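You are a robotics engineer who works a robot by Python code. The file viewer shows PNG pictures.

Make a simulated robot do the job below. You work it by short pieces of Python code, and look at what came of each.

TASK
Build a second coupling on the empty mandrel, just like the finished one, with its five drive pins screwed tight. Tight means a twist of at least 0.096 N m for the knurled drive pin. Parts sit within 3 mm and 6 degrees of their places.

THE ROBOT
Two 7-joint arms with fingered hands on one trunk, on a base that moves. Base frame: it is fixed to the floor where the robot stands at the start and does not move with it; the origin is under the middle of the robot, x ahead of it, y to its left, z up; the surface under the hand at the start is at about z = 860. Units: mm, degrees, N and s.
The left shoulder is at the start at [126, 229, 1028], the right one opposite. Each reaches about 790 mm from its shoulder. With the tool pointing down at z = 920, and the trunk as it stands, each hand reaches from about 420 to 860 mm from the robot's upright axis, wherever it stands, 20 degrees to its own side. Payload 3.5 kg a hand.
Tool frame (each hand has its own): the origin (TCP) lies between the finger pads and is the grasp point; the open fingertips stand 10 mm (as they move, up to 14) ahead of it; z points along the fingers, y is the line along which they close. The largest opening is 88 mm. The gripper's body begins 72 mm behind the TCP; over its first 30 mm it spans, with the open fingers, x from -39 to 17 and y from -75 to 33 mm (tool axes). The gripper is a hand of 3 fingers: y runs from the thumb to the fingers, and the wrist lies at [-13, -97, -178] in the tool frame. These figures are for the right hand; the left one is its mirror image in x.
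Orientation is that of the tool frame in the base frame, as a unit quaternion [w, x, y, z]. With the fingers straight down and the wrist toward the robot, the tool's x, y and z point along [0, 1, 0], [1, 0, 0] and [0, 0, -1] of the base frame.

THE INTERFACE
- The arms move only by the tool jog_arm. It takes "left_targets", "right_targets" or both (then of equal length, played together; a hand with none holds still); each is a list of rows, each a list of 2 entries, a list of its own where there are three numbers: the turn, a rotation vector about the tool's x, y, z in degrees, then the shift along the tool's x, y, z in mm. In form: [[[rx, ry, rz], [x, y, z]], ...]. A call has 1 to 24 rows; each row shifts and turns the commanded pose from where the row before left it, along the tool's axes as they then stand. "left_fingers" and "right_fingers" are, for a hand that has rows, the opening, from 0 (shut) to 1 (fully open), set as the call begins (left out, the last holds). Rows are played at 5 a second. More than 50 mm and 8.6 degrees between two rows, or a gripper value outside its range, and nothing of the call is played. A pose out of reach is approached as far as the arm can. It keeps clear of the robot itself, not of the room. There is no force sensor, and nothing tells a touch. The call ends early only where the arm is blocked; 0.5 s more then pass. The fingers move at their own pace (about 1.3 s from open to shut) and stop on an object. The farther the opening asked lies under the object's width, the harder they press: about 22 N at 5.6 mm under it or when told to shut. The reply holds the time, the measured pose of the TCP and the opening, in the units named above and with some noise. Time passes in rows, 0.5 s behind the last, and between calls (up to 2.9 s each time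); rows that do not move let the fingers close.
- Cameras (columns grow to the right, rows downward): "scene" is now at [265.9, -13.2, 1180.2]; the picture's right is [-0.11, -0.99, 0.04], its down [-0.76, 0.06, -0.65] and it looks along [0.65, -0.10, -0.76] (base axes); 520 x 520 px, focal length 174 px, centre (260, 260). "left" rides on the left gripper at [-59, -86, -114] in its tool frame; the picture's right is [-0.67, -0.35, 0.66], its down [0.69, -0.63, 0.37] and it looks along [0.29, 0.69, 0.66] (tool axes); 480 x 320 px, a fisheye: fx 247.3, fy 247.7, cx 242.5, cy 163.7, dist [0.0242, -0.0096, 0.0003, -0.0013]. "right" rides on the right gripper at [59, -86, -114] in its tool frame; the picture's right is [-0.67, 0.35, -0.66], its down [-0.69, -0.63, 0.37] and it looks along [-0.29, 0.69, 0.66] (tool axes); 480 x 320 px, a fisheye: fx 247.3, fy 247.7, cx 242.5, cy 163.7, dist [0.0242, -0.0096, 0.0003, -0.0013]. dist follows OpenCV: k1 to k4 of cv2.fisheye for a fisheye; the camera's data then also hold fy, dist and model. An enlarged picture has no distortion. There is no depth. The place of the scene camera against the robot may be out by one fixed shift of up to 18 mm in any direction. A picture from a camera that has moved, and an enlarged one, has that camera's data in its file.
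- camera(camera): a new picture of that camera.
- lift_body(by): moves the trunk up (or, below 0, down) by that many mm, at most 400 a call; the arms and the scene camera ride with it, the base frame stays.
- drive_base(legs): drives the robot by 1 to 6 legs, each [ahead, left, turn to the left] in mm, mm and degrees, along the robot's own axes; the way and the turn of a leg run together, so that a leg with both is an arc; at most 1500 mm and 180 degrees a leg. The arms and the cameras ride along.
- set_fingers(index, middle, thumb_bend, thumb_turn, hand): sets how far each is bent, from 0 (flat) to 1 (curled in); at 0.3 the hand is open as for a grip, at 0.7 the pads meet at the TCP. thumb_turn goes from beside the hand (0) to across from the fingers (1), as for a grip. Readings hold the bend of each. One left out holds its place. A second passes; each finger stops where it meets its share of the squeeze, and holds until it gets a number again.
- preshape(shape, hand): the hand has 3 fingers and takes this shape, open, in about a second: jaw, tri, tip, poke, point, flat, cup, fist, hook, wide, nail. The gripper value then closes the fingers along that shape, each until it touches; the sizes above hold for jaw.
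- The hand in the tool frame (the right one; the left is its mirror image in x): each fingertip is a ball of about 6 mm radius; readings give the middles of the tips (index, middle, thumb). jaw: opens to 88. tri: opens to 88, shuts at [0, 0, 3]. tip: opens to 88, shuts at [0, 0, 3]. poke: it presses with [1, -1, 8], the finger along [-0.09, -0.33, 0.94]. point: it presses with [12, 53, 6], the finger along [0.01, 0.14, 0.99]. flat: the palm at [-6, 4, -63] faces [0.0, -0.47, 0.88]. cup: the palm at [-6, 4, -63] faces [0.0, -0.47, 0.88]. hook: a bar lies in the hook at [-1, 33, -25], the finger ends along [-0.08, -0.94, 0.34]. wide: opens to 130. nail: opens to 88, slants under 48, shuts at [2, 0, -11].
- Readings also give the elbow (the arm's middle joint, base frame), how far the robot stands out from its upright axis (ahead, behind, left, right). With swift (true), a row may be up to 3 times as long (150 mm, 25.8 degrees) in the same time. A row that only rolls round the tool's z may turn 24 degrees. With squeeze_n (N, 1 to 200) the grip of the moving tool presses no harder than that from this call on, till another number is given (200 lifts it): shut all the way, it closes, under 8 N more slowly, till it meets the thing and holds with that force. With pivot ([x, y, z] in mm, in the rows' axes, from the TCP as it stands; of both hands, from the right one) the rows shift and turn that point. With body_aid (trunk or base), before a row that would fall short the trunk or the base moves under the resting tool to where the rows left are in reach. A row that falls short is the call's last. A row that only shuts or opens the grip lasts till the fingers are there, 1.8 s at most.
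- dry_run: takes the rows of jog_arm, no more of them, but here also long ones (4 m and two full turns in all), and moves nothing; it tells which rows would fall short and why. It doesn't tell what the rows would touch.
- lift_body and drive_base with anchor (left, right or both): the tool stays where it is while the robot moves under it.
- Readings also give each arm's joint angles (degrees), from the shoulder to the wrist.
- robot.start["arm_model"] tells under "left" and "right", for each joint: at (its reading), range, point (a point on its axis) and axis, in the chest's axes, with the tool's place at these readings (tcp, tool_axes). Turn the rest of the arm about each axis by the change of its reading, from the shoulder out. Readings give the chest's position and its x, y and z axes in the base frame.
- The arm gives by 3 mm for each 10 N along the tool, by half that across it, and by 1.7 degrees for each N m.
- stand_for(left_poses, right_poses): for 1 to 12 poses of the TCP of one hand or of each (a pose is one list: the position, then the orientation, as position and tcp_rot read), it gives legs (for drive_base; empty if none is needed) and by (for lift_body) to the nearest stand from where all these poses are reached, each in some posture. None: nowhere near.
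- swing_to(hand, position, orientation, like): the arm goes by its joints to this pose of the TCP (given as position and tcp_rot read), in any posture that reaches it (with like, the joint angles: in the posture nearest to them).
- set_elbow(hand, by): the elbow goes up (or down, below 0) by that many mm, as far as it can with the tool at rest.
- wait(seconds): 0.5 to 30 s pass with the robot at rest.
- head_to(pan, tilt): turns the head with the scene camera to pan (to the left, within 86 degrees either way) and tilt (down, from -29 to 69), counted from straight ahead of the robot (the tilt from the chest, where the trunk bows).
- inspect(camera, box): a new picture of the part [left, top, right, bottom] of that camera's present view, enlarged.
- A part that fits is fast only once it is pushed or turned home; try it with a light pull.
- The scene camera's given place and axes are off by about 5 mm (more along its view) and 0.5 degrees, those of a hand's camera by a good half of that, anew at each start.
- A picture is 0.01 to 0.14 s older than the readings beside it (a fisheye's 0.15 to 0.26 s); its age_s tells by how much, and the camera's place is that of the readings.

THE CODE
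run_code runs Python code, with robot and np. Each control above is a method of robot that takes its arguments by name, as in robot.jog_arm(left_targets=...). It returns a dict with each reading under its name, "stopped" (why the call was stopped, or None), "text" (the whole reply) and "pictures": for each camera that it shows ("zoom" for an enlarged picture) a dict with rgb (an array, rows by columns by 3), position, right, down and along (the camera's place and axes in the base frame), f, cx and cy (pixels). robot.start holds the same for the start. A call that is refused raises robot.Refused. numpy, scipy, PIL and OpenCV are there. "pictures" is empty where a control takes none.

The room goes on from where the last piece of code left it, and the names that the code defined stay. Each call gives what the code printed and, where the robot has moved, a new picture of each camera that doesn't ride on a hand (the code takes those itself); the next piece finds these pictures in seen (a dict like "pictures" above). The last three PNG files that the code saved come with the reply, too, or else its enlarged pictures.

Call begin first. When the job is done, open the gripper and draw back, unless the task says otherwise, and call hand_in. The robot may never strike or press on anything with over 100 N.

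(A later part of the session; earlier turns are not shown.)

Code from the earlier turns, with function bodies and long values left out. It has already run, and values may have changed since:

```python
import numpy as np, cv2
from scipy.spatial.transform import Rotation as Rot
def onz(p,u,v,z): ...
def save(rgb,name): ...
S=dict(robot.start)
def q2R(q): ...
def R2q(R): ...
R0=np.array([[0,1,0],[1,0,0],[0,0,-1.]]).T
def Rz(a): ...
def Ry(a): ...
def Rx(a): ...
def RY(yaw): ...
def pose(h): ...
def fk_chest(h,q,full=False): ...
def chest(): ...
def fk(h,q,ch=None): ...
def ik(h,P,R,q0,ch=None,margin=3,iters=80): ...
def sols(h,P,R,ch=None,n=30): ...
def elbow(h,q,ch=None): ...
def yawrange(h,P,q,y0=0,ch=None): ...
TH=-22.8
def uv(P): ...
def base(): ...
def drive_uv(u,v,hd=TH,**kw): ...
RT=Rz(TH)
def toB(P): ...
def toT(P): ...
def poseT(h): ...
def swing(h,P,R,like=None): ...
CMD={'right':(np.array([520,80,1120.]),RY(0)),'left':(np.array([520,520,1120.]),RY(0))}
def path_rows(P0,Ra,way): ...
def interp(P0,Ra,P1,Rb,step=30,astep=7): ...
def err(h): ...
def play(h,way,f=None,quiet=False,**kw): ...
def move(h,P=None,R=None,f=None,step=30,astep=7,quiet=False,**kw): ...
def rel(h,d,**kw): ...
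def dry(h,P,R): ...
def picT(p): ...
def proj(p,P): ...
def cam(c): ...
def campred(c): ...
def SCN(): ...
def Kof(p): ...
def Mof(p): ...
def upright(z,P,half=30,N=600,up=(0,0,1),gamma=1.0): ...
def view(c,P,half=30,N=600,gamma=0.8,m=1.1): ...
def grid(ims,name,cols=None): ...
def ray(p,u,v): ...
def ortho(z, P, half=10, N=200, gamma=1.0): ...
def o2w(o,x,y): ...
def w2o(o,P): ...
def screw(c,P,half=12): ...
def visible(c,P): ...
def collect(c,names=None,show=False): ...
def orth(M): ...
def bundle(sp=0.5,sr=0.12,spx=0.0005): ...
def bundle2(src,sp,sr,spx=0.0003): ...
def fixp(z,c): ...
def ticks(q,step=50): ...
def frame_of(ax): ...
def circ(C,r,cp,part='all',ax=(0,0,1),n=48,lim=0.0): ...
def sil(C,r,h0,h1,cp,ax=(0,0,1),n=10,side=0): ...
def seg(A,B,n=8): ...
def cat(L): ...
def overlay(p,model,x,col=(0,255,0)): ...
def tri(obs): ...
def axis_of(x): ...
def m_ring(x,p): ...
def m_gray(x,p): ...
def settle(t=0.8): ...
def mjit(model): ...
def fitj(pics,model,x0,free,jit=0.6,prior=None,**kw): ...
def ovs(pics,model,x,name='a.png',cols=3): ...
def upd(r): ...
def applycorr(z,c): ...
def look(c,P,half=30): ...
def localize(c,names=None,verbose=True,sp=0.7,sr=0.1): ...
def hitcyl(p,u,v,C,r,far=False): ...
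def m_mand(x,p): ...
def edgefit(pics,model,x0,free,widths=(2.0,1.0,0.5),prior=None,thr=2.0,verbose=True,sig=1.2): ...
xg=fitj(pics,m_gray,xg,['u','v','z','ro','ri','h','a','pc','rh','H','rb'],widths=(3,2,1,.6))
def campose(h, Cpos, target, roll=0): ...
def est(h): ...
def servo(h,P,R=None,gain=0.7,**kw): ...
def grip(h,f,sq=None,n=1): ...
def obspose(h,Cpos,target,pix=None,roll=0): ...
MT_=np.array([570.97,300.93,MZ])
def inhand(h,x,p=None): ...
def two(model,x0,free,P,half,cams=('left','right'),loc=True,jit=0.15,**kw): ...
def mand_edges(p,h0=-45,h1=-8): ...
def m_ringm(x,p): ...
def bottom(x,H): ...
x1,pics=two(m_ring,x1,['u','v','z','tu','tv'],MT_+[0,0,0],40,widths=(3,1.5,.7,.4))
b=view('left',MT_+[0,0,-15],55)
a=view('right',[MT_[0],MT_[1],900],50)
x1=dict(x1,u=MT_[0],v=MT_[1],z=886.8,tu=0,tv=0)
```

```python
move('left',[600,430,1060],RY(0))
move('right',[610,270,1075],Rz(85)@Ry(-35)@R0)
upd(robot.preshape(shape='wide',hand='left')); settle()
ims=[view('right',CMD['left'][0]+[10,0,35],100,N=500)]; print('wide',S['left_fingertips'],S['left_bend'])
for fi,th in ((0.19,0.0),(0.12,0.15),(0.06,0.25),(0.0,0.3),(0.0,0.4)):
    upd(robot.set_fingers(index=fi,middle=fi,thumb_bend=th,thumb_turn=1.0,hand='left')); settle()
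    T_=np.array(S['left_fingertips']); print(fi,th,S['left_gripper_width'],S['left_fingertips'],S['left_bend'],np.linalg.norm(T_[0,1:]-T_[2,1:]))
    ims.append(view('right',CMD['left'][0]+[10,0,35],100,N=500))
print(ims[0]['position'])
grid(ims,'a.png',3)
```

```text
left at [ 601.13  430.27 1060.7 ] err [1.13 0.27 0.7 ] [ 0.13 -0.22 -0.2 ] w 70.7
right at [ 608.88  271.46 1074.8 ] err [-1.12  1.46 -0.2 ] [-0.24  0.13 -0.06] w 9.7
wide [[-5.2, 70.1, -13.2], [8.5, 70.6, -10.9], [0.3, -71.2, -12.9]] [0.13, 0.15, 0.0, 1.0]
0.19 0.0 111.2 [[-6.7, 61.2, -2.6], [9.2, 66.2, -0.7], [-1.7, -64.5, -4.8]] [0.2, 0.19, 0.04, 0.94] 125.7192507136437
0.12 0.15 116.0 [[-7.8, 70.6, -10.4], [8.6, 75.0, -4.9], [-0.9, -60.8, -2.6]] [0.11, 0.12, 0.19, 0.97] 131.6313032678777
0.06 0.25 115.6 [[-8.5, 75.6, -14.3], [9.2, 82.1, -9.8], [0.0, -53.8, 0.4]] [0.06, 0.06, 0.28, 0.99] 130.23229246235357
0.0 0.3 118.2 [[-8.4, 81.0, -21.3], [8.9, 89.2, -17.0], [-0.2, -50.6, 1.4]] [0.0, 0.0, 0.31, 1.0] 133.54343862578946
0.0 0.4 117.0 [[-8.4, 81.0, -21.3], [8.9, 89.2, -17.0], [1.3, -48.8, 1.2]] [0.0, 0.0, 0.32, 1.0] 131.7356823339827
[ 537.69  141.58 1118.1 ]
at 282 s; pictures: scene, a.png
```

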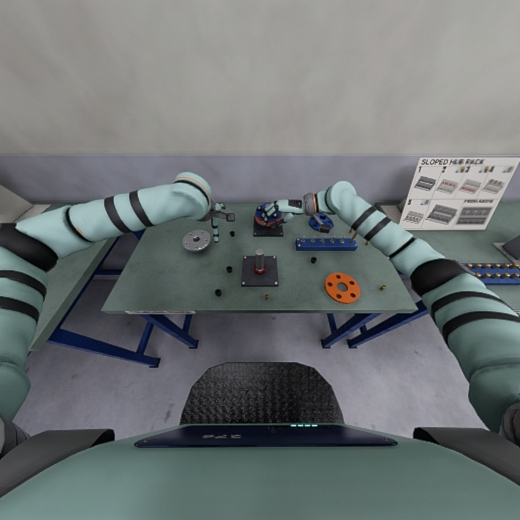

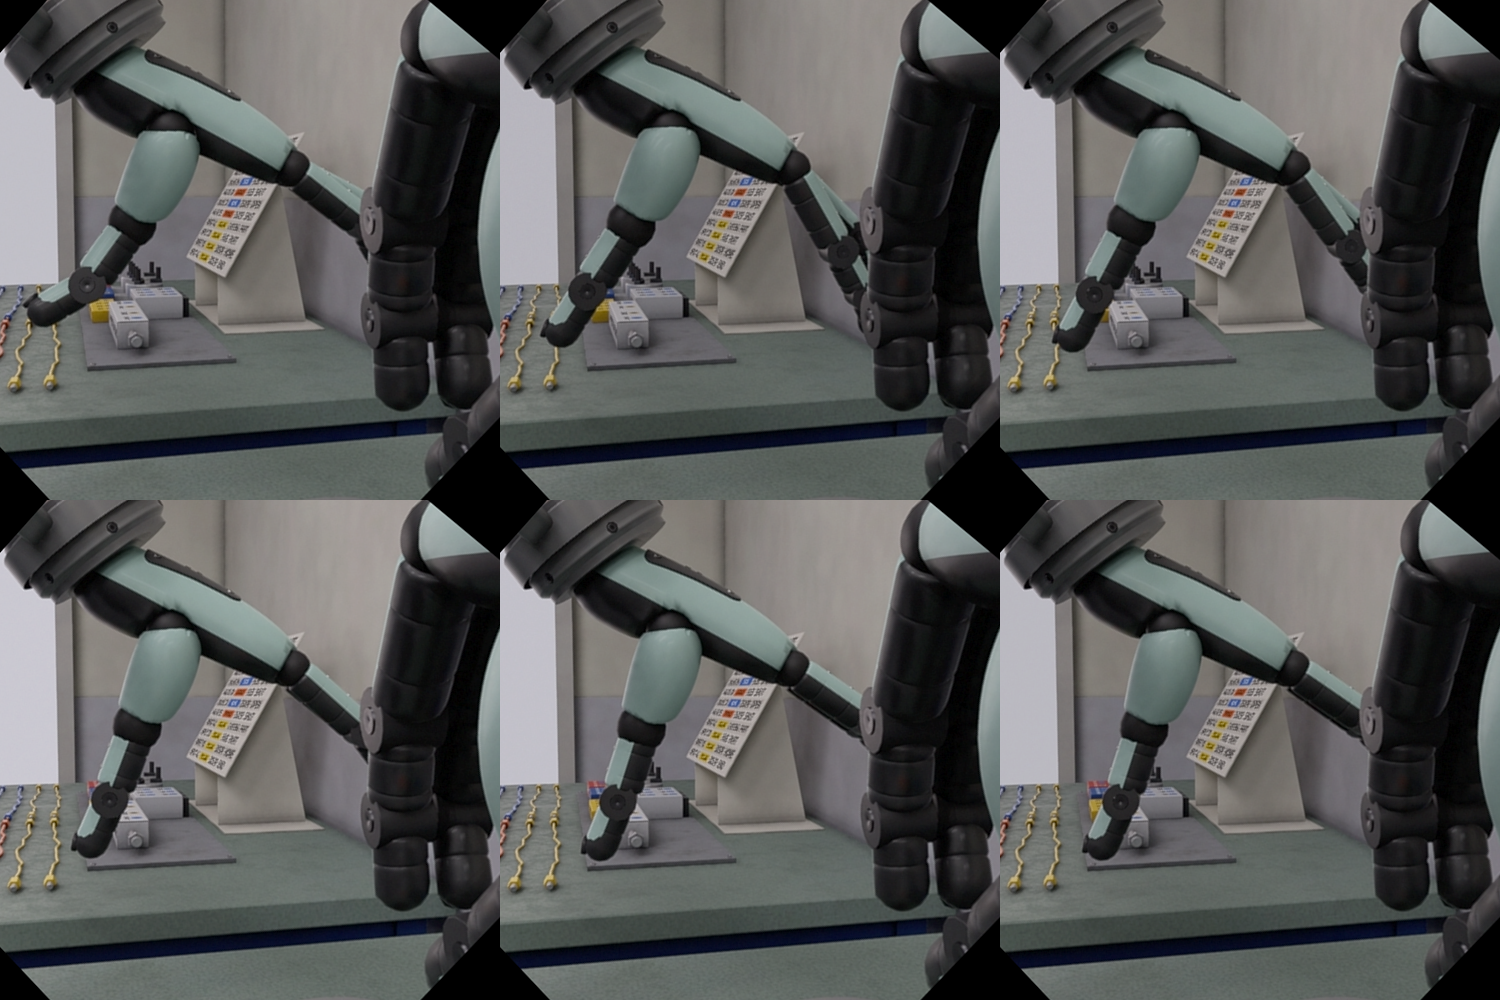

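```python
upd(robot.preshape(shape='tri',hand='left'))
move('right',[560,150,1060],RY(30))
HC=np.array([708.5,573.0,901.0]); psi=45
def ydir(psi): return np.array([np.cos(np.radians(psi)),np.sin(np.radians(psi)),0])
print(dry('left',HC+37*ydir(psi)+[0,0,-3],RY(psi)))
move('left',HC+37*ydir(psi)+[0,0,90],RY(psi),f=0.67)
move('left',HC+37*ydir(psi)+[0,0,35],RY(psi))
a=view('left',HC,75)
xg.update(ro=59,pc=44,ri=15.1,h=11.6,z=901.0,tu=0,tv=0)
x=fitj([a],m_gray,xg,['u','v','z','a'],jit=0.01,widths=(3,1.5,.7,.4),prior=dict(z=(901,0.5)))
print(S['left_fingertips'],S['left_joint angles'],est('left')[0]-CMD['left'][0])
ovs([a],m_gray,x,cols=1)
```

```text
right at [ 560.8   151.02 1061.2 ] err [0.8  1.02 1.2 ] [ 0.36 -0.    0.09] w 9.7
every row is in reach
left fingertips at the last pose, as now bent (base frame): [[959.0, 280.0, 896.0], [955.0, 294.0, 895.0], [864.0, 249.0, 897.0]]
left at [734.43 598.57 989.8 ] err [-0.23 -0.59 -1.2 ] [-0.22  0.04  0.23] w 58.2
left at [735.99 598.47 935.6 ] err [ 1.33 -0.69 -0.4 ] [-0.25 -0.07  0.13] w 58.2
{'u': 709.13, 'v': 571.51, 'z': 898.56, 'a': -24.01} med 0.076 [167] off [[0.0, -0.0, -0.0]]
[[-7.0, 34.9, 3.1], [7.6, 36.8, 2.9], [0.1, -36.3, 2.2]] [68.7, 37.0, -65.3, 50.8, 64.9, -83.2, 105.1] [ 1.18 -0.15 -0.26]
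at 290 s; pictures: scene, a.png
```

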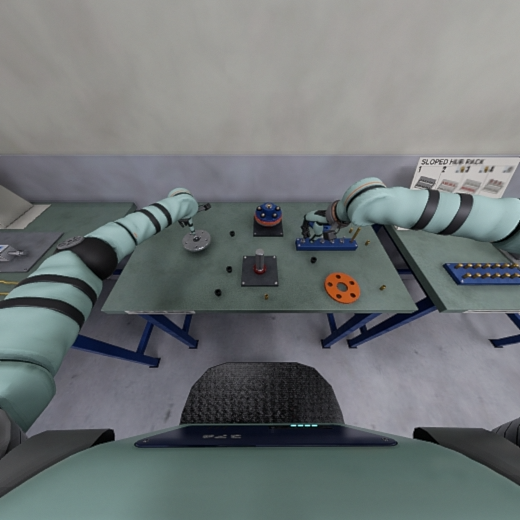

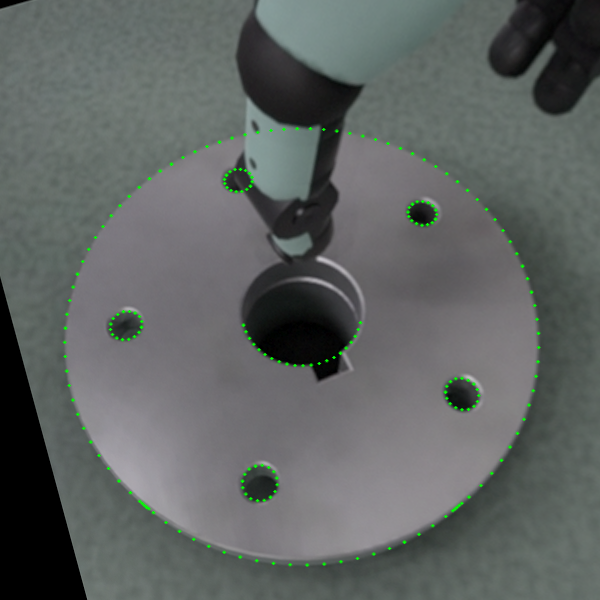

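```python
xg.update(ro=58.6,pc=43.8,ri=15.0,h=11.4)
x=fitj([a],m_gray,xg,['u','v','z','a'],jit=0.01,widths=(3,1.5,.7,.4),prior=dict(z=(901,0.5)))
HC=np.array([x['u'],x['v'],900.5])
servo('left',HC+38*ydir(psi)+[0,0,14],step=8)
rel('left',[0,0,-17.5],step=4); print(est('left')[0]-HC)
a=view('left',HC+30*ydir(psi),55); b=view('scene',HC+30*ydir(psi),70)
grid([a,b],'a.png')
```

```text
{'u': 709.17, 'v': 571.02, 'z': 899.54, 'a': -24.02} med 0.073 [166] off [[0.0, -0.0, -0.0]]
left servo first err [-0.21  1.01  0.09] now [ 0.91 -0.36  0.94]
left at [737.47 597.79 897.3 ] err [1.28 0.61 0.36] [-0.25 -0.07  0.13] w 58.2
[27.97 27.35 -3.41]
at 296 s; pictures: scene, a.png
```

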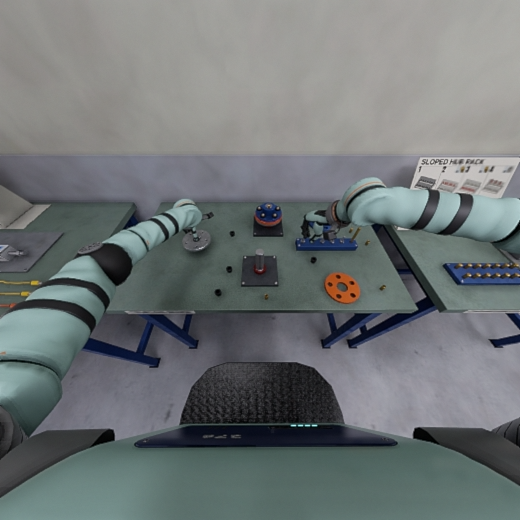

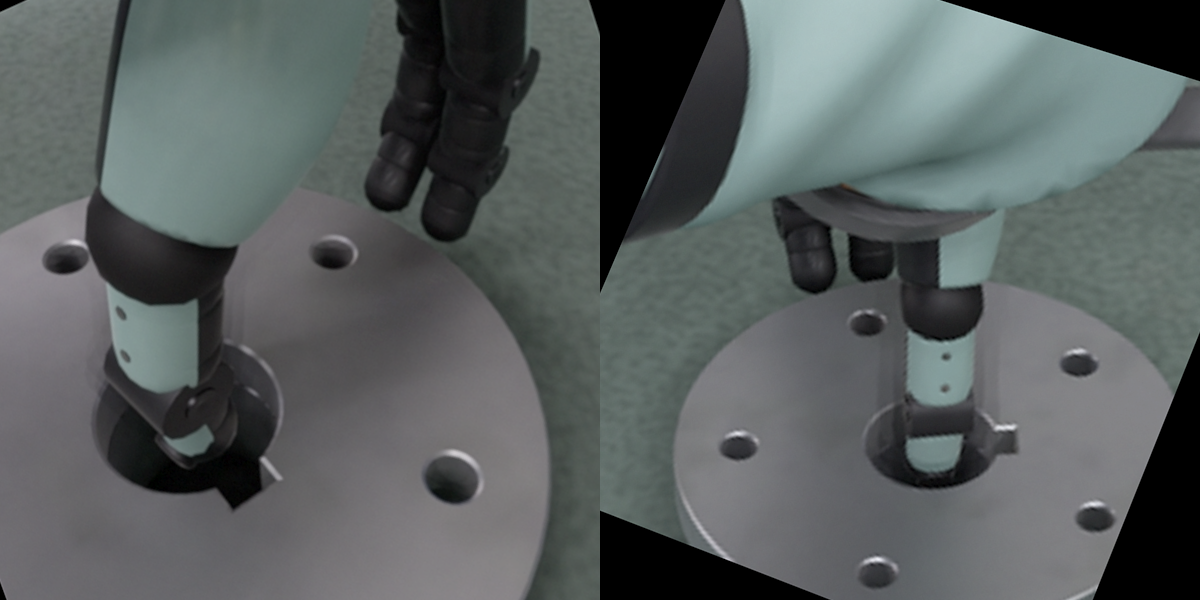

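```python
z0=est('left')[0]
grip('left',0,200)
z1=est('left')[0]
rel('left',[0,0,8],step=2)
print('rise',est('left')[0]-z1,z1-z0)
def m_grayh(x,p):
    return m_gray(x,p)
ims=[];x1=dict(x,z=x['z']+6,u=x['u']-3,v=x['v']-3)
for k in range(3):
    a=view('left',HC+[0,0,6],75)
    x1=fitj([a],m_gray,x1,['u','v','z','a','tu','tv'],jit=0.01,widths=(4,3,1.5,.7,.4))
    print(inhand('left',x1),S['left_gripper_width'],S['left_fingertips'])
    if k!=1: ims.append(overlay(a,m_gray,x1))
    if k<2: settle(5)
grid(ims,'a.png')
```

```text
grip left 0 w 34.2 [[-7.6, 24.4, 2.8], [8.1, 24.3, 2.8], [0.0, -24.4, 1.7]] 
left at [737.85 597.41 901.9 ] err [ 1.66  0.22 -3.04] [ 0.07 -0.25  0.13] w 32.6
rise [0.34 0.51 5.66] [ 0.02 -0.3  -0.25]
{'u': 709.56, 'v': 571.21, 'z': 902.03, 'a': -23.58, 'tu': -3.02, 'tv': -1.9} med 0.077 [155] off [[-0.0, 0.0, 0.0]]
[ -0.15 -39.55   0.38] 31.4 [[-7.8, 22.9, 3.0], [7.0, 23.0, 3.1], [0.5, -25.8, 2.2]]
{'u': 709.49, 'v': 571.06, 'z': 901.98, 'a': -23.71, 'tu': -2.74, 'tv': -2.19} med 0.089 [148] off [[-0.0, 0.0, 0.0]]
[ -0.2  -39.7    0.53] 31.3 [[-8.1, 23.4, 3.2], [7.0, 23.0, 3.1], [0.5, -25.8, 2.2]]
{'u': 709.5, 'v': 570.97, 'z': 901.99, 'a': -23.69, 'tu': -2.73, 'tv': -2.22} med 0.09 [152] off [[-0.0, 0.0, 0.0]]
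[ -0.26 -39.76   0.72] 31.2 [[-8.1, 23.4, 3.2], [7.0, 23.0, 3.1], [0.5, -25.8, 2.2]]
at 310 s; pictures: scene, a.png
```

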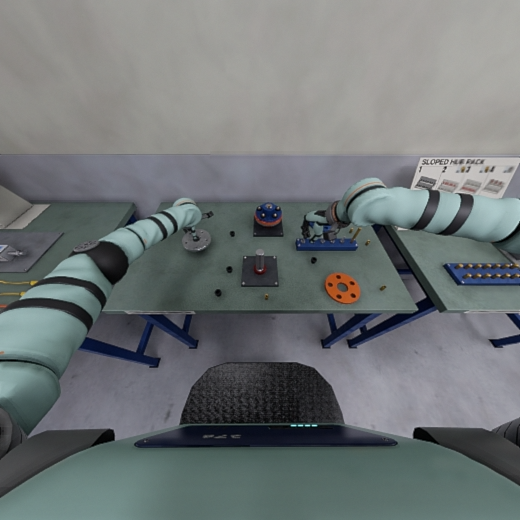

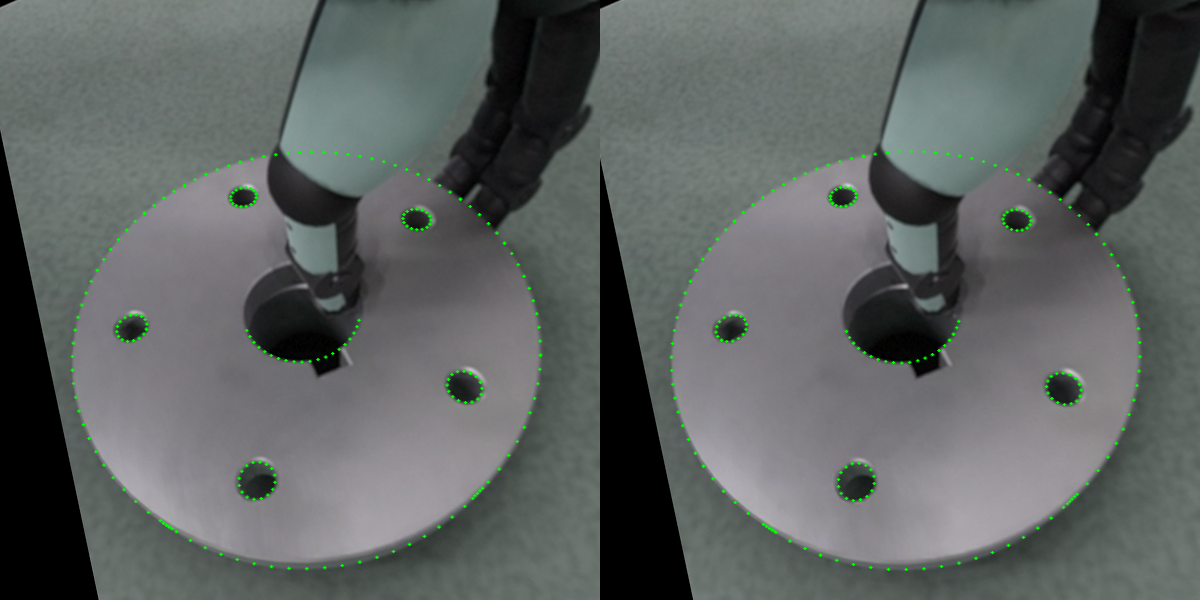

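```python
rel('left',[0,0,6],step=2)
print('rise',est('left')[0]-z1)
ims=[];x1=dict(x1,z=x1['z']+3)
for k in range(3):
    a=view('left',HC+[0,0,6],75)
    x1=fitj([a],m_gray,x1,['u','v','z','a','tu','tv'],jit=0.01,widths=(4,3,1.5,.7,.4))
    print(inhand('left',x1),S['left_gripper_width'],S['left_fingertips'])
    if k==2: ims.append(overlay(a,m_gray,x1))
    if k<2: settle(4)
ims.append(view('scene',HC+[0,0,-10],75))
grid(ims,'a.png')
```

```text
left at [737.06 599.03 912.  ] err [0.87 1.85 1.06] [-0.16 -0.2   0.23] w 29.6
rise [-0.85  1.49 15.34]
{'u': 708.22, 'v': 571.3, 'z': 902.61, 'a': -24.15, 'tu': -5.13, 'tv': -4.66} med 0.108 [145] off [[0.0, 0.0, 0.0]]
[  0.12 -40.31   9.68] 27.4 [[-8.7, 21.7, 2.5], [6.9, 21.9, 2.9], [-1.3, -20.4, 2.1]]
{'u': 708.22, 'v': 571.31, 'z': 902.54, 'a': -24.74, 'tu': -5.09, 'tv': -4.07} med 0.109 [147] off [[0.0, 0.0, 0.0]]
[  0.32 -40.86   9.89] 25.8 [[-8.9, 21.0, 3.5], [6.9, 22.3, 5.1], [-0.7, -22.7, 2.0]]
{'u': 708.06, 'v': 571.28, 'z': 902.62, 'a': -24.88, 'tu': -5.27, 'tv': -4.09} med 0.097 [141] off [[-0.0, 0.0, 0.0]]
[  0.37 -40.9    9.81] 25.8 [[-8.9, 21.0, 3.5], [6.9, 22.3, 5.1], [-0.7, -22.7, 2.0]]
at 320 s; pictures: scene, a.png
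```

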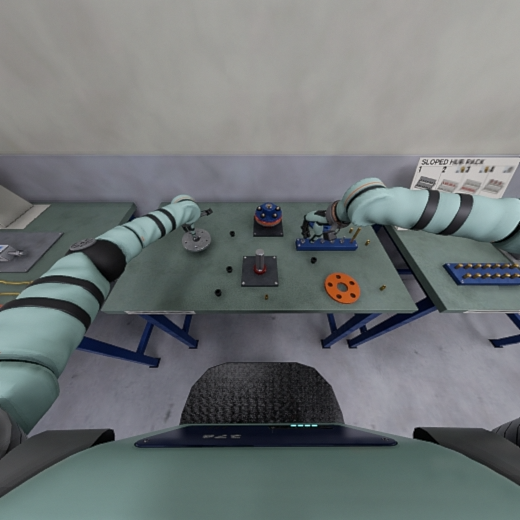

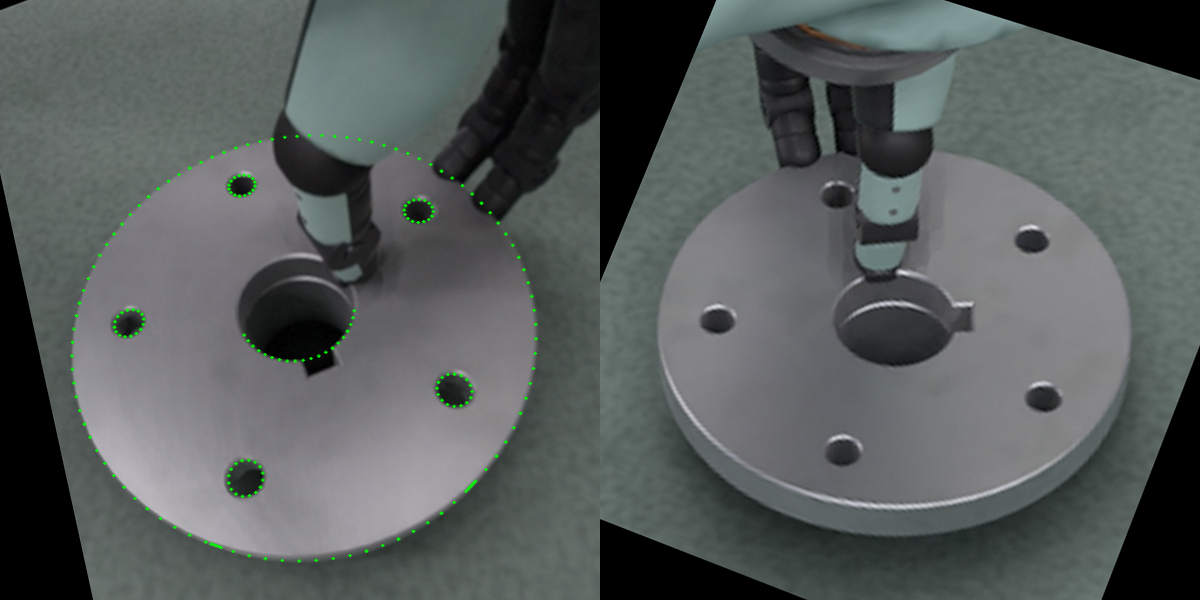

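```python
rel('left',[0,0,-3],step=1)
grip('left',0.62)
rel('left',[0,0,40],step=8)
a=view('left',HC,75)
x=fitj([a],m_gray,dict(x,tu=0,tv=0),['u','v','z','a','tu','tv'],jit=0.01,widths=(4,3,1.5,.7,.4))
ovs([a],m_gray,x,cols=1)
```

```text
left at [737.99 598.88 911.6 ] err [1.8  1.69 3.66] [-0.2   0.16  0.07] w 25.8
grip left 0.62 w 53.4 [[-6.3, 33.7, 3.0], [6.4, 33.0, 3.1], [-0.1, -34.7, 2.0]] 
left at [736.66 597.67 949.3 ] err [0.47 0.48 1.36] [ 0.11 -0.02 -0.03] w 53.4
{'u': 708.89, 'v': 571.4, 'z': 900.53, 'a': -25.18, 'tu': 0.06, 'tv': 0.01} med 0.08 [167] off [[0.0, -0.0, 0.0]]
at 325 s; pictures: scene, a.png
```

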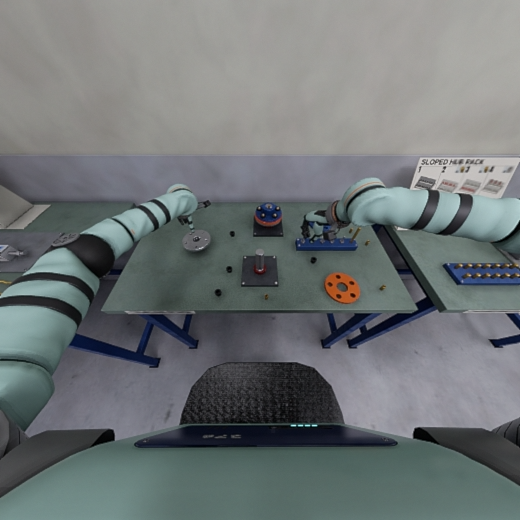

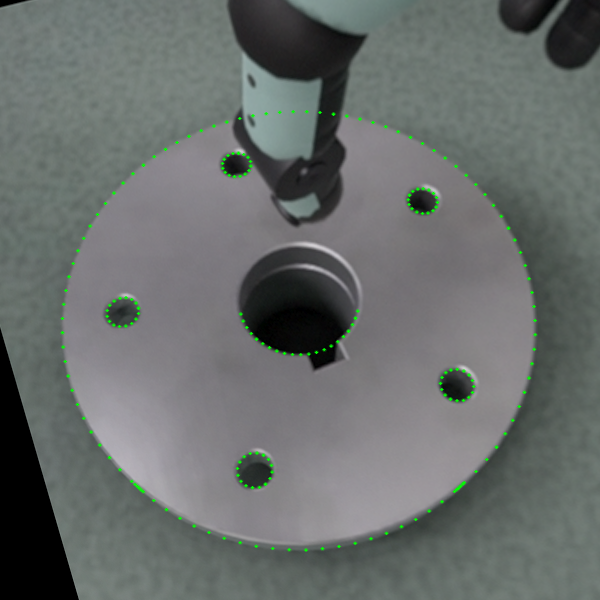

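```python
HC=np.array([x['u'],x['v'],900.5]); a0=x['a']
H1=np.array([555,650,900.5]); dpsi=-(a0-36+180); print(dpsi)
def slide_way(C0,C1,p0,p1,n,r=38,dz=-4):
    return [(C0+(C1-C0)*k/n+r*ydir(p0+(p1-p0)*k/n)+[0,0,dz],RY(p0+(p1-p0)*k/n)) for k in range(1,n+1)]
w=slide_way(HC,H1,psi,psi+dpsi,20)
print(robot.dry_run(left_targets=path_rows(*CMD['left'],[(HC+38*ydir(psi)+[0,0,-4],RY(psi))]+w))['text'])
move('left',f=0.67)
servo('left',HC+38*ydir(psi)+[0,0,14],step=8)
rel('left',[0,0,-18.5],step=4); print(est('left')[0]-HC)
grip('left',0,16)
bias=CMD['left'][0]-(HC+38*ydir(psi)+[0,0,-4])
w=slide_way(HC,H1,psi,psi+dpsi,48)
play('left',[(P+bias,R) for P,R in w[:12]])
Cn=HC+(H1-HC)*12/48
a=view('left',Cn,75)
x1=fitj([a],m_gray,dict(x,u=Cn[0],v=Cn[1],a=a0+dpsi/4),['u','v','z','a','tu','tv'],jit=0.01,widths=(6,4,3,1.5,.7,.4)); print(Cn,a0+dpsi/4)
ovs([a],m_gray,x1,cols=1)
```

```text
-118.82174620397453
every row is in reach
left fingertips at the last pose, as now bent (base frame): [[748.0, 314.0, 894.0], [762.0, 312.0, 894.0], [763.0, 381.0, 895.0]]
left at [736.36 597.33 949.4 ] err [0.18 0.14 1.46] [ 0.11 -0.02 -0.03] w 56.4
left servo first err [0.08 1.31 0.5 ] now [0.08 1.31 0.45]
left at [735.71 598.35 895.7 ] err [0.01 1.01 0.05] [ 0.11 -0.02 -0.03] w 56.7
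[26.55 26.82 -4.85]
grip left 0 w 36.6 [[-8.0, 24.3, 3.2], [7.9, 24.7, 2.7], [0.2, -25.1, 3.5]] 
left at [708.4  598.05 896.3 ] err [ 1.39 -2.11  0.65] [-0.25 -0.26  0.29] w 35.5
{'u': 670.47, 'v': 588.89, 'z': 900.1, 'a': -54.41, 'tu': 0.17, 'tv': -0.02} med 0.087 [164] off [[0.0, 0.0, 0.0]]
[670.42 591.05 900.5 ] -54.88369034701911
at 336 s; pictures: scene, a.png
```

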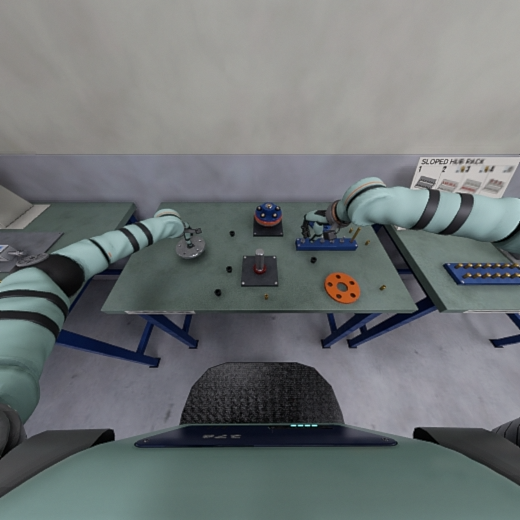

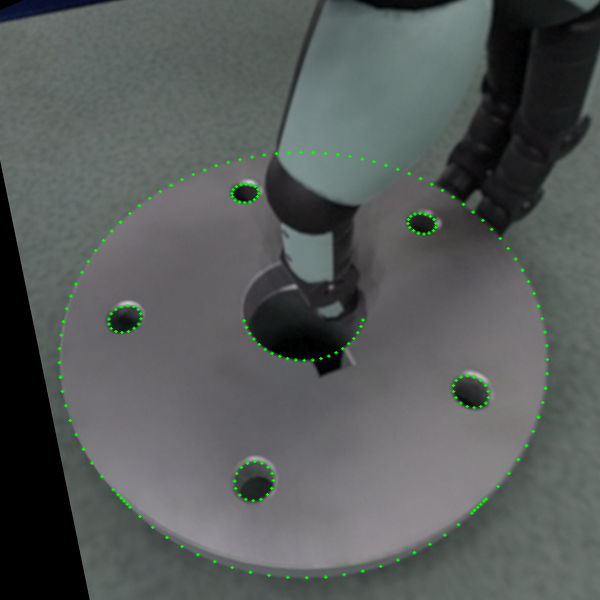

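```python
play('left',[(P+bias,R) for P,R in w[12:30]])
play('left',[(P+bias,R) for P,R in w[30:]])
a=view('left',H1,75)
x1=fitj([a],m_gray,dict(x,u=H1[0],v=H1[1],a=a0+dpsi),['u','v','z','a','tu','tv'],jit=0.01,widths=(6,4,3,1.5,.7,.4))
ovs([a],m_gray,x1,cols=1)
```

```text
left at [645.33 602.02 895.5 ] err [-0.47  0.99 -0.15] [-0.02 -0.32  0.13] w 34.7
left at [566.53 612.71 896.1 ] err [1.   0.13 0.45] [-0.15  0.07 -0.26] w 35.3
{'u': 556.61, 'v': 648.0, 'z': 898.98, 'a': -144.78, 'tu': -0.19, 'tv': 0.22} med 0.086 [142] off [[0.0, 0.0, -0.0]]
at 345 s; pictures: scene, a.png
```

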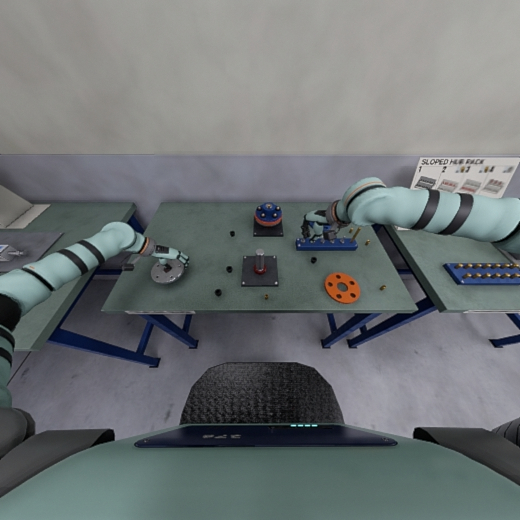

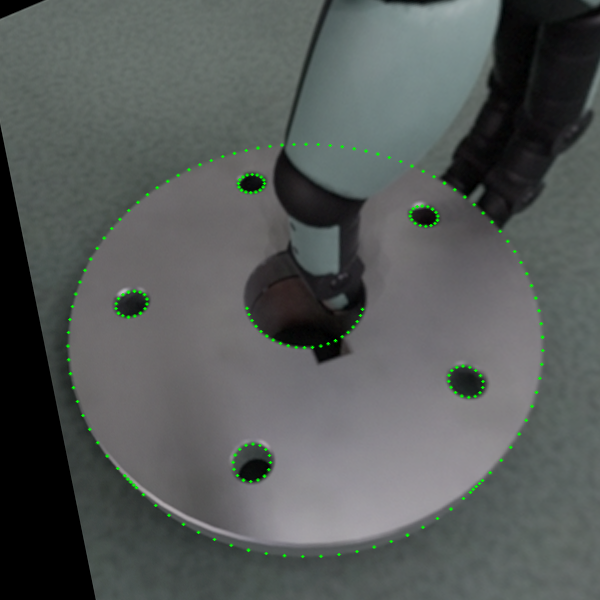

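```python
grip('left',0.62)
rel('left',[0,0,60],step=10)
move('left',[560,720,1050],RY(0))
move('right',[520,150,1080],RY(0))
def resync():
    for h in('left','right'):
        P,R=poseT(h); CMD[h]=(P,R)
def drive2(u,v,hd=TH):
    b0=base(); r=drive_uv(u,v,hd); b1=base()
    Rd=Rz(b1[2]-b0[2]); p0=toT([b0[0],b0[1],0]); p1=toT([b1[0],b1[1],0])
    for h in('left','right'):
        P,R=CMD[h]; CMD[h]=(p1+Rd@(P-p0),Rd@R)
    settle(); print(err('left'),err('right'))
drive2(75,500)
TILT=55
RL=Rx(-TILT)@R0; RR=Rx(TILT)@R0
H1=np.array([556.6,648,900.5])
for h,R,sg in(('left',RL,1),('right',RR,-1)):
    print(h,dry(h,H1+[0,sg*50,-22],R))
    q,e=ik(h,toB(H1+[0,sg*50,-22]),RT@R,S[h+'_joint angles']); print(q,e,toT(elbow(h,q)))
    q,e=ik(h,toB(MT_+[0,sg*50,20]),RT@R,q); print(q,e,toT(elbow(h,q)))
    q,e=ik(h,toB(MT_+[0,sg*50,-80]),RT@R,q); print(q,e,toT(elbow(h,q)))
```

```text
grip left 0.62 w 54.8 [[-6.7, 32.2, 2.8], [7.7, 34.2, 3.8], [1.7, -34.4, 2.6]] 
left at [566.28 612.28 957.2 ] err [ 0.75 -0.3   1.55] [-0.18  0.18  0.08] w 54.8
left at [ 559.76  723.01 1049.8 ] err [-0.24  3.01 -0.2 ] [-0.22 -0.13 -0.36] w 54.8
right at [ 521.03  151.44 1080.4 ] err [1.03 1.44 0.4 ] [ 0.13 -0.22  0.05] w 9.7
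drive None [260.5 429.6 -22.8] [ 73.67 496.98   0.  ]
(array([ 1.06,  6.23, -1.7 ]), array([-0.22, -0.13, -0.36])) (array([3.12, 3.53, 0.1 ]), array([ 0.03, -0.16,  0.15]))
left every row is in reach
left fingertips at the last pose, as now bent (base frame): [[815.0, 414.0, 883.0], [819.0, 421.0, 870.0], [755.0, 445.0, 876.0]]
[ 22.94  53.59 -42.97  88.41 116.32 -21.7   10.66] 0.008431053857706872 [ 216.01  964.59 1071.23]
[ 103.36   17.54 -121.19   89.13  161.     38.49   13.51] 0.24641851772443302 [ 416.27  697.34 1297.47]
[  87.34   10.93 -121.13   74.3   149.73   37.64   15.21] 0.0077434528585640944 [ 411.28  690.62 1202.13]
right every row is in reach
right fingertips at the last pose, as now bent (base frame): [[760.0, 340.0, 881.0], [757.0, 332.0, 870.0], [739.0, 345.0, 878.0]]
[ 45.67  22.52 -68.65  81.81  11.49 -27.1  124.03] 0.17012613425351292 [ 325.15  202.19 1044.2 ]
[ 65.71  80.67 -93.57  98.37  21.12  18.13 117.68] 0.10010624056873581 [ 260.6     0.47 1258.88]
[ 50.59  68.69 -85.8   84.33  22.08  22.91 105.45] 0.013817544331154992 [ 272.44   17.21 1181.15]
at 357 s; pictures: scene
```

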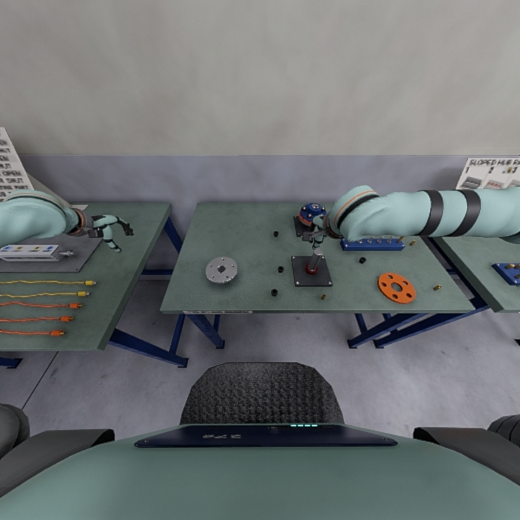

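```python
def resync():
    for h in('left','right'):
        CMD[h]=(est(h)[0],CMD[h][1])
resync()
move('left',[540,720,1080],RY(0)); move('right',[520,280,1100],RY(0))
drive2(75,648); resync()
def smin(h,q):
    p,r_,pts,axs=fk_chest(h,q,True); J=np.vstack([np.cross(axs,p-pts).T,200*axs.T]); return np.linalg.svd(J)[1][-1]
for h,R,sg in(('left',RL,1),('right',RR,-1)):
    q=S[h+'_joint angles']
    for z in(1030,960,880):
        q,e=ik(h,toB([556,648+sg*50,z]),RT@R,q); print(h,z,q,round(e,2),toT(elbow(h,q)),smin(h,q))
upd(robot.preshape(shape='tip',hand='left'));upd(robot.preshape(shape='tip',hand='right'))
def both(PL,RL_,PR,RR_,step=20,astep=6,fl=None,fr=None,quiet=False,**kw):
    n=max(len(interp(*CMD['left'],np.array(PL,float),RL_,step,astep)),len(interp(*CMD['right'],np.array(PR,float),RR_,step,astep)))
    W={}
    for h,P,R in(('left',PL,RL_),('right',PR,RR_)):
        P0,Ra=CMD[h]; P=np.array(P,float); rv=Rot.from_matrix(Ra.T@R).as_rotvec()
        W[h]=[(P0+(P-P0)*k/n,Ra@Rot.from_rotvec(rv*k/n).as_matrix()) for k in range(1,n+1)]
    for i in range(0,n,24):
        a={h+'_targets':path_rows(*CMD[h],W[h][i:i+24]) for h in W}
        if fl is not None: a['left_fingers']=fl
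        if fr is not None: a['right_fingers']=fr
        r=upd(robot.jog_arm(**a,**kw))
        for h in W: CMD[h]=W[h][i:i+24][-1]
        if r['stopped']:
            print('STOPPED',r['stopped'],r['text'][:400]); break
    if not quiet: print('L',poseT('left')[0],err('left')[0],'R',poseT('right')[0],err('right')[0])
    return r
both([556,648+90,980],RL,[556,648-90,980],RR,fl=0.5,fr=0.5)
print(S['left_joint angles'],S['right_joint angles'],toT(S['left_elbow']),toT(S['right_elbow']))
pics=[view(c,H1,75) for c in('left','right')]
x1=fitj(pics,m_gray,dict(x1,tu=0,tv=0,z=900.5),['u','v','z','a'],widths=(6,4,3,1.5,.7,.4))
ovs(pics,m_gray,x1,cols=2)
```

```text
left at [ 540.26  720.89 1081.6 ] err [0.26 0.89 1.6 ] [-0.16 -0.03 -0.46] w 54.8
right at [ 522.08  280.54 1100.  ] err [2.08 0.54 0.  ] [ 0.13 -0.22  0.05] w 9.7
drive None [323.2 572.5 -22.9] [ 76.09 653.01   0.  ]
(array([-2.44, -2.09,  1.8 ]), array([-0.22, -0.13, -0.26])) (array([-0.01, -1.57, -0.1 ]), array([ 0.13, -0.22,  0.31]))
left 1030 [ 43.51  51.81 -51.25 113.27  50.63 -38.9  103.3 ] 0.01 [ 299.65 1089.95 1117.64] 57.509089071387486
left 960 [ 37.69  47.02 -53.89 105.44  43.07 -30.17  97.35] 0.18 [ 284.2  1076.88 1082.65] 55.59054989927328
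left 880 [ 34.03  41.1  -58.01  92.71  36.85 -17.82  90.05] 0.01 [ 273.72 1055.14 1052.28] 51.67363360922319
right 1030 [ 51.04  58.09 -61.95 113.76  43.25 -30.99 113.42] 0.03 [ 309.28  202.78 1159.14] 54.638459913011474
right 960 [ 43.7   52.21 -62.79 105.84  34.   -24.22 109.74] 0.17 [ 297.05  216.33 1114.99] 57.25849847778474
right 880 [ 37.73  44.68 -64.07  93.07  25.34 -14.02 104.52] 0.28 [ 284.08  240.28 1071.97] 59.04303560194146
L [554.45 735.64 980.8 ] [-1.55 -2.36  0.8 ] R [555.18 558.69 979.1 ] [-0.82  0.69 -0.9 ]
[37.0, 54.9, -51.5, 109.4, 52.3, -28.1, 91.1] [43.8, 60.2, -61.5, 109.5, 42.9, -20.7, 102.3] [ 273.68 1107.06 1108.2 ] [ 282.6   187.57 1142.5 ]
{'u': 556.85, 'v': 648.55, 'z': 899.61, 'a': -144.78} med 0.101 [149, 165] off [[1.0, 0.9, 0.4], [-1.0, -0.9, -0.4]]
at 368 s; pictures: scene, a.png
```

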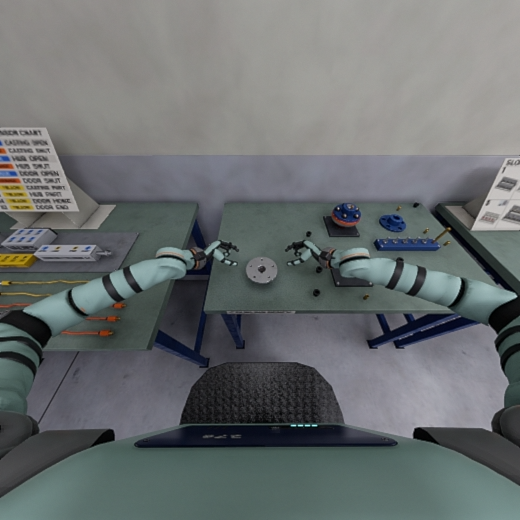

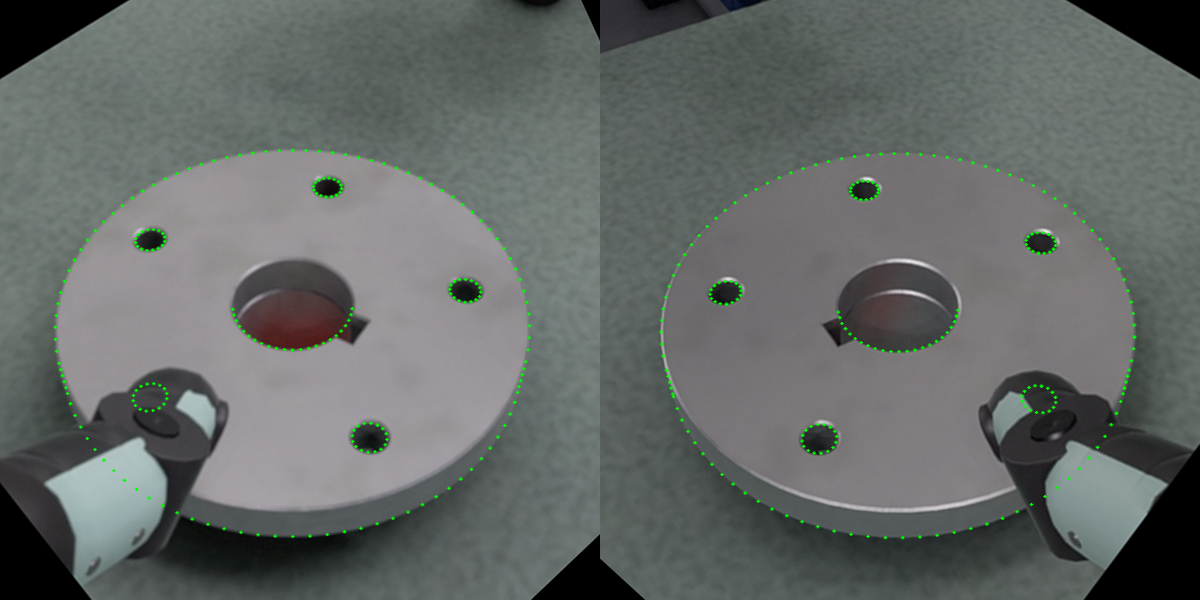

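```python
H1=np.array([556.8,648.5,900.5])
both(H1*[1,1,0]+[0,90,905],RL,H1*[1,1,0]+[0,-90,905],RR,step=15)
both(H1*[1,1,0]+[0,80,876],RL,H1*[1,1,0]+[0,-80,876],RR,step=6)
print(est('left')[0]-H1,est('right')[0]-H1,S['left_fingertips'],S['right_fingertips'])
pics=[view(c,H1-[0,0,10],85) for c in('left','right')]
x1=fitj(pics,m_gray,x1,['u','v','z','a'],widths=(4,3,1.5,.7,.4))
grid([overlay(p,mjit(m_gray),x1) for p in pics]+[view('scene',H1,150)],'a.png')
```

```text
L [556.08 737.19 904.5 ] [-0.72 -1.31 -0.5 ] R [557.74 558.79 905.3 ] [0.94 0.29 0.3 ]
L [555.29 727.2  876.2 ] [-1.51 -1.3   0.2 ] R [556.78 568.05 876.7 ] [-0.02 -0.45  0.7 ]
[ -1.17  79.3  -24.52] [ -0.26 -79.8  -24.4 ] [[-0.2, 27.9, 3.3], [7.6, -3.3, -40.6], [0.0, -29.1, 3.2]] [[0.4, 27.3, 2.9], [-8.7, -3.5, -39.2], [-0.5, -29.0, 2.4]]
{'u': 556.19, 'v': 648.32, 'z': 899.7, 'a': -144.74} med 0.151 [109, 130] off [[0.1, 0.5, 0.2], [-0.1, -0.5, -0.2]]
at 372 s; pictures: scene, a.png
```

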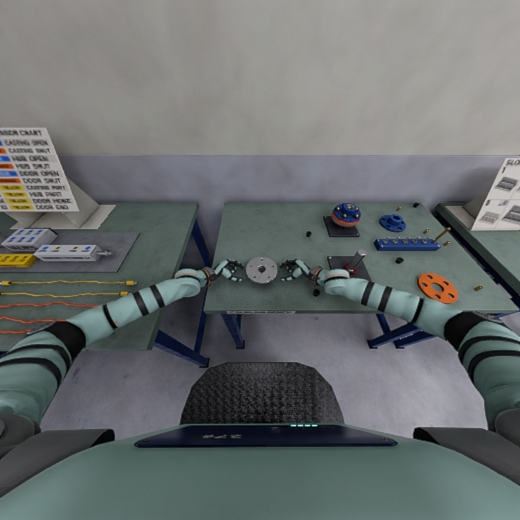

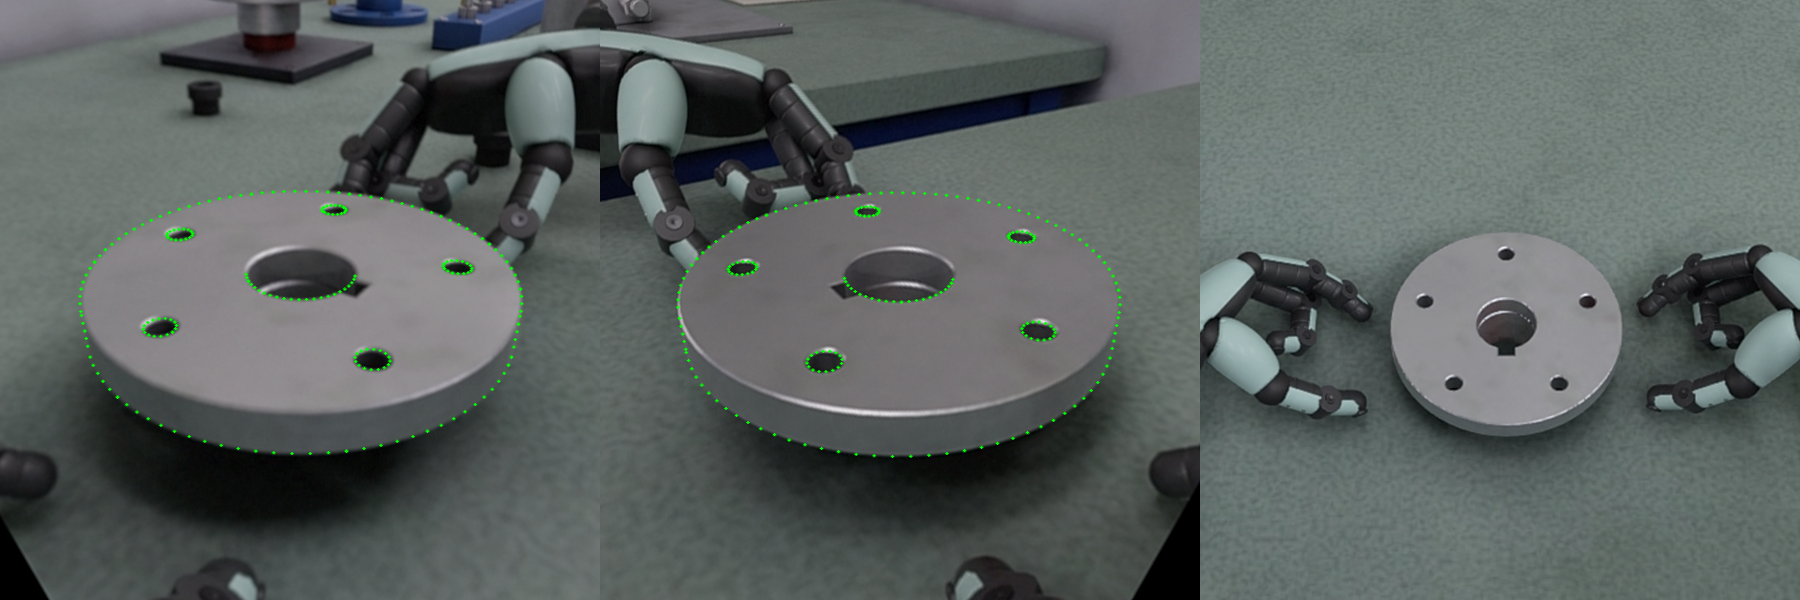

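```python
def brel(dl,dr=None,**kw):
    dr=dl if dr is None else dr
    return both(CMD['left'][0]+np.array(dl,float),CMD['left'][1],CMD['right'][0]+np.array(dr,float),CMD['right'][1],**kw)
brel([0.7,-34,-1],[-0.3,34,-1],step=3)
print(est('left')[0]-H1,est('right')[0]-H1,S['left_fingertips'],S['right_fingertips'])
def hubfit(x,P=None,free=('u','v','z','a','tu','tv'),widths=(4,3,1.5,.7,.4),half=80,jit=0.6):
    P=np.array([x['u'],x['v'],x['z']-8]) if P is None else P
    pics=[view(c,P,half) for c in('left','right')]
    x=fitj(pics,m_gray,x,list(free),widths=widths,jit=jit); return x,pics
x1,pics=hubfit(x1)
grid([overlay(p,mjit(m_gray),x1) for p in pics]+[view('scene',H1,110)],'a.png')
```

```text
L [557.63 694.02 875.7 ] [ 0.13 -0.48  0.7 ] R [556.03 602.34 876.1 ] [-0.47 -0.16  1.1 ]
[  0.61  44.38 -24.61] [ -0.26 -45.55 -24.01] [[1.1, 27.7, 2.8], [7.6, -3.3, -40.6], [0.0, -29.1, 3.2]] [[0.4, 27.3, 2.9], [-8.0, -2.7, -40.1], [-0.5, -29.0, 2.4]]
{'u': 556.63, 'v': 647.63, 'z': 900.81, 'a': -144.7, 'tu': -0.01, 'tv': -0.07} med 0.13 [125, 154] off [[-0.4, -0.5, 0.2], [0.4, 0.5, -0.2]]
at 376 s; pictures: scene, a.png
```

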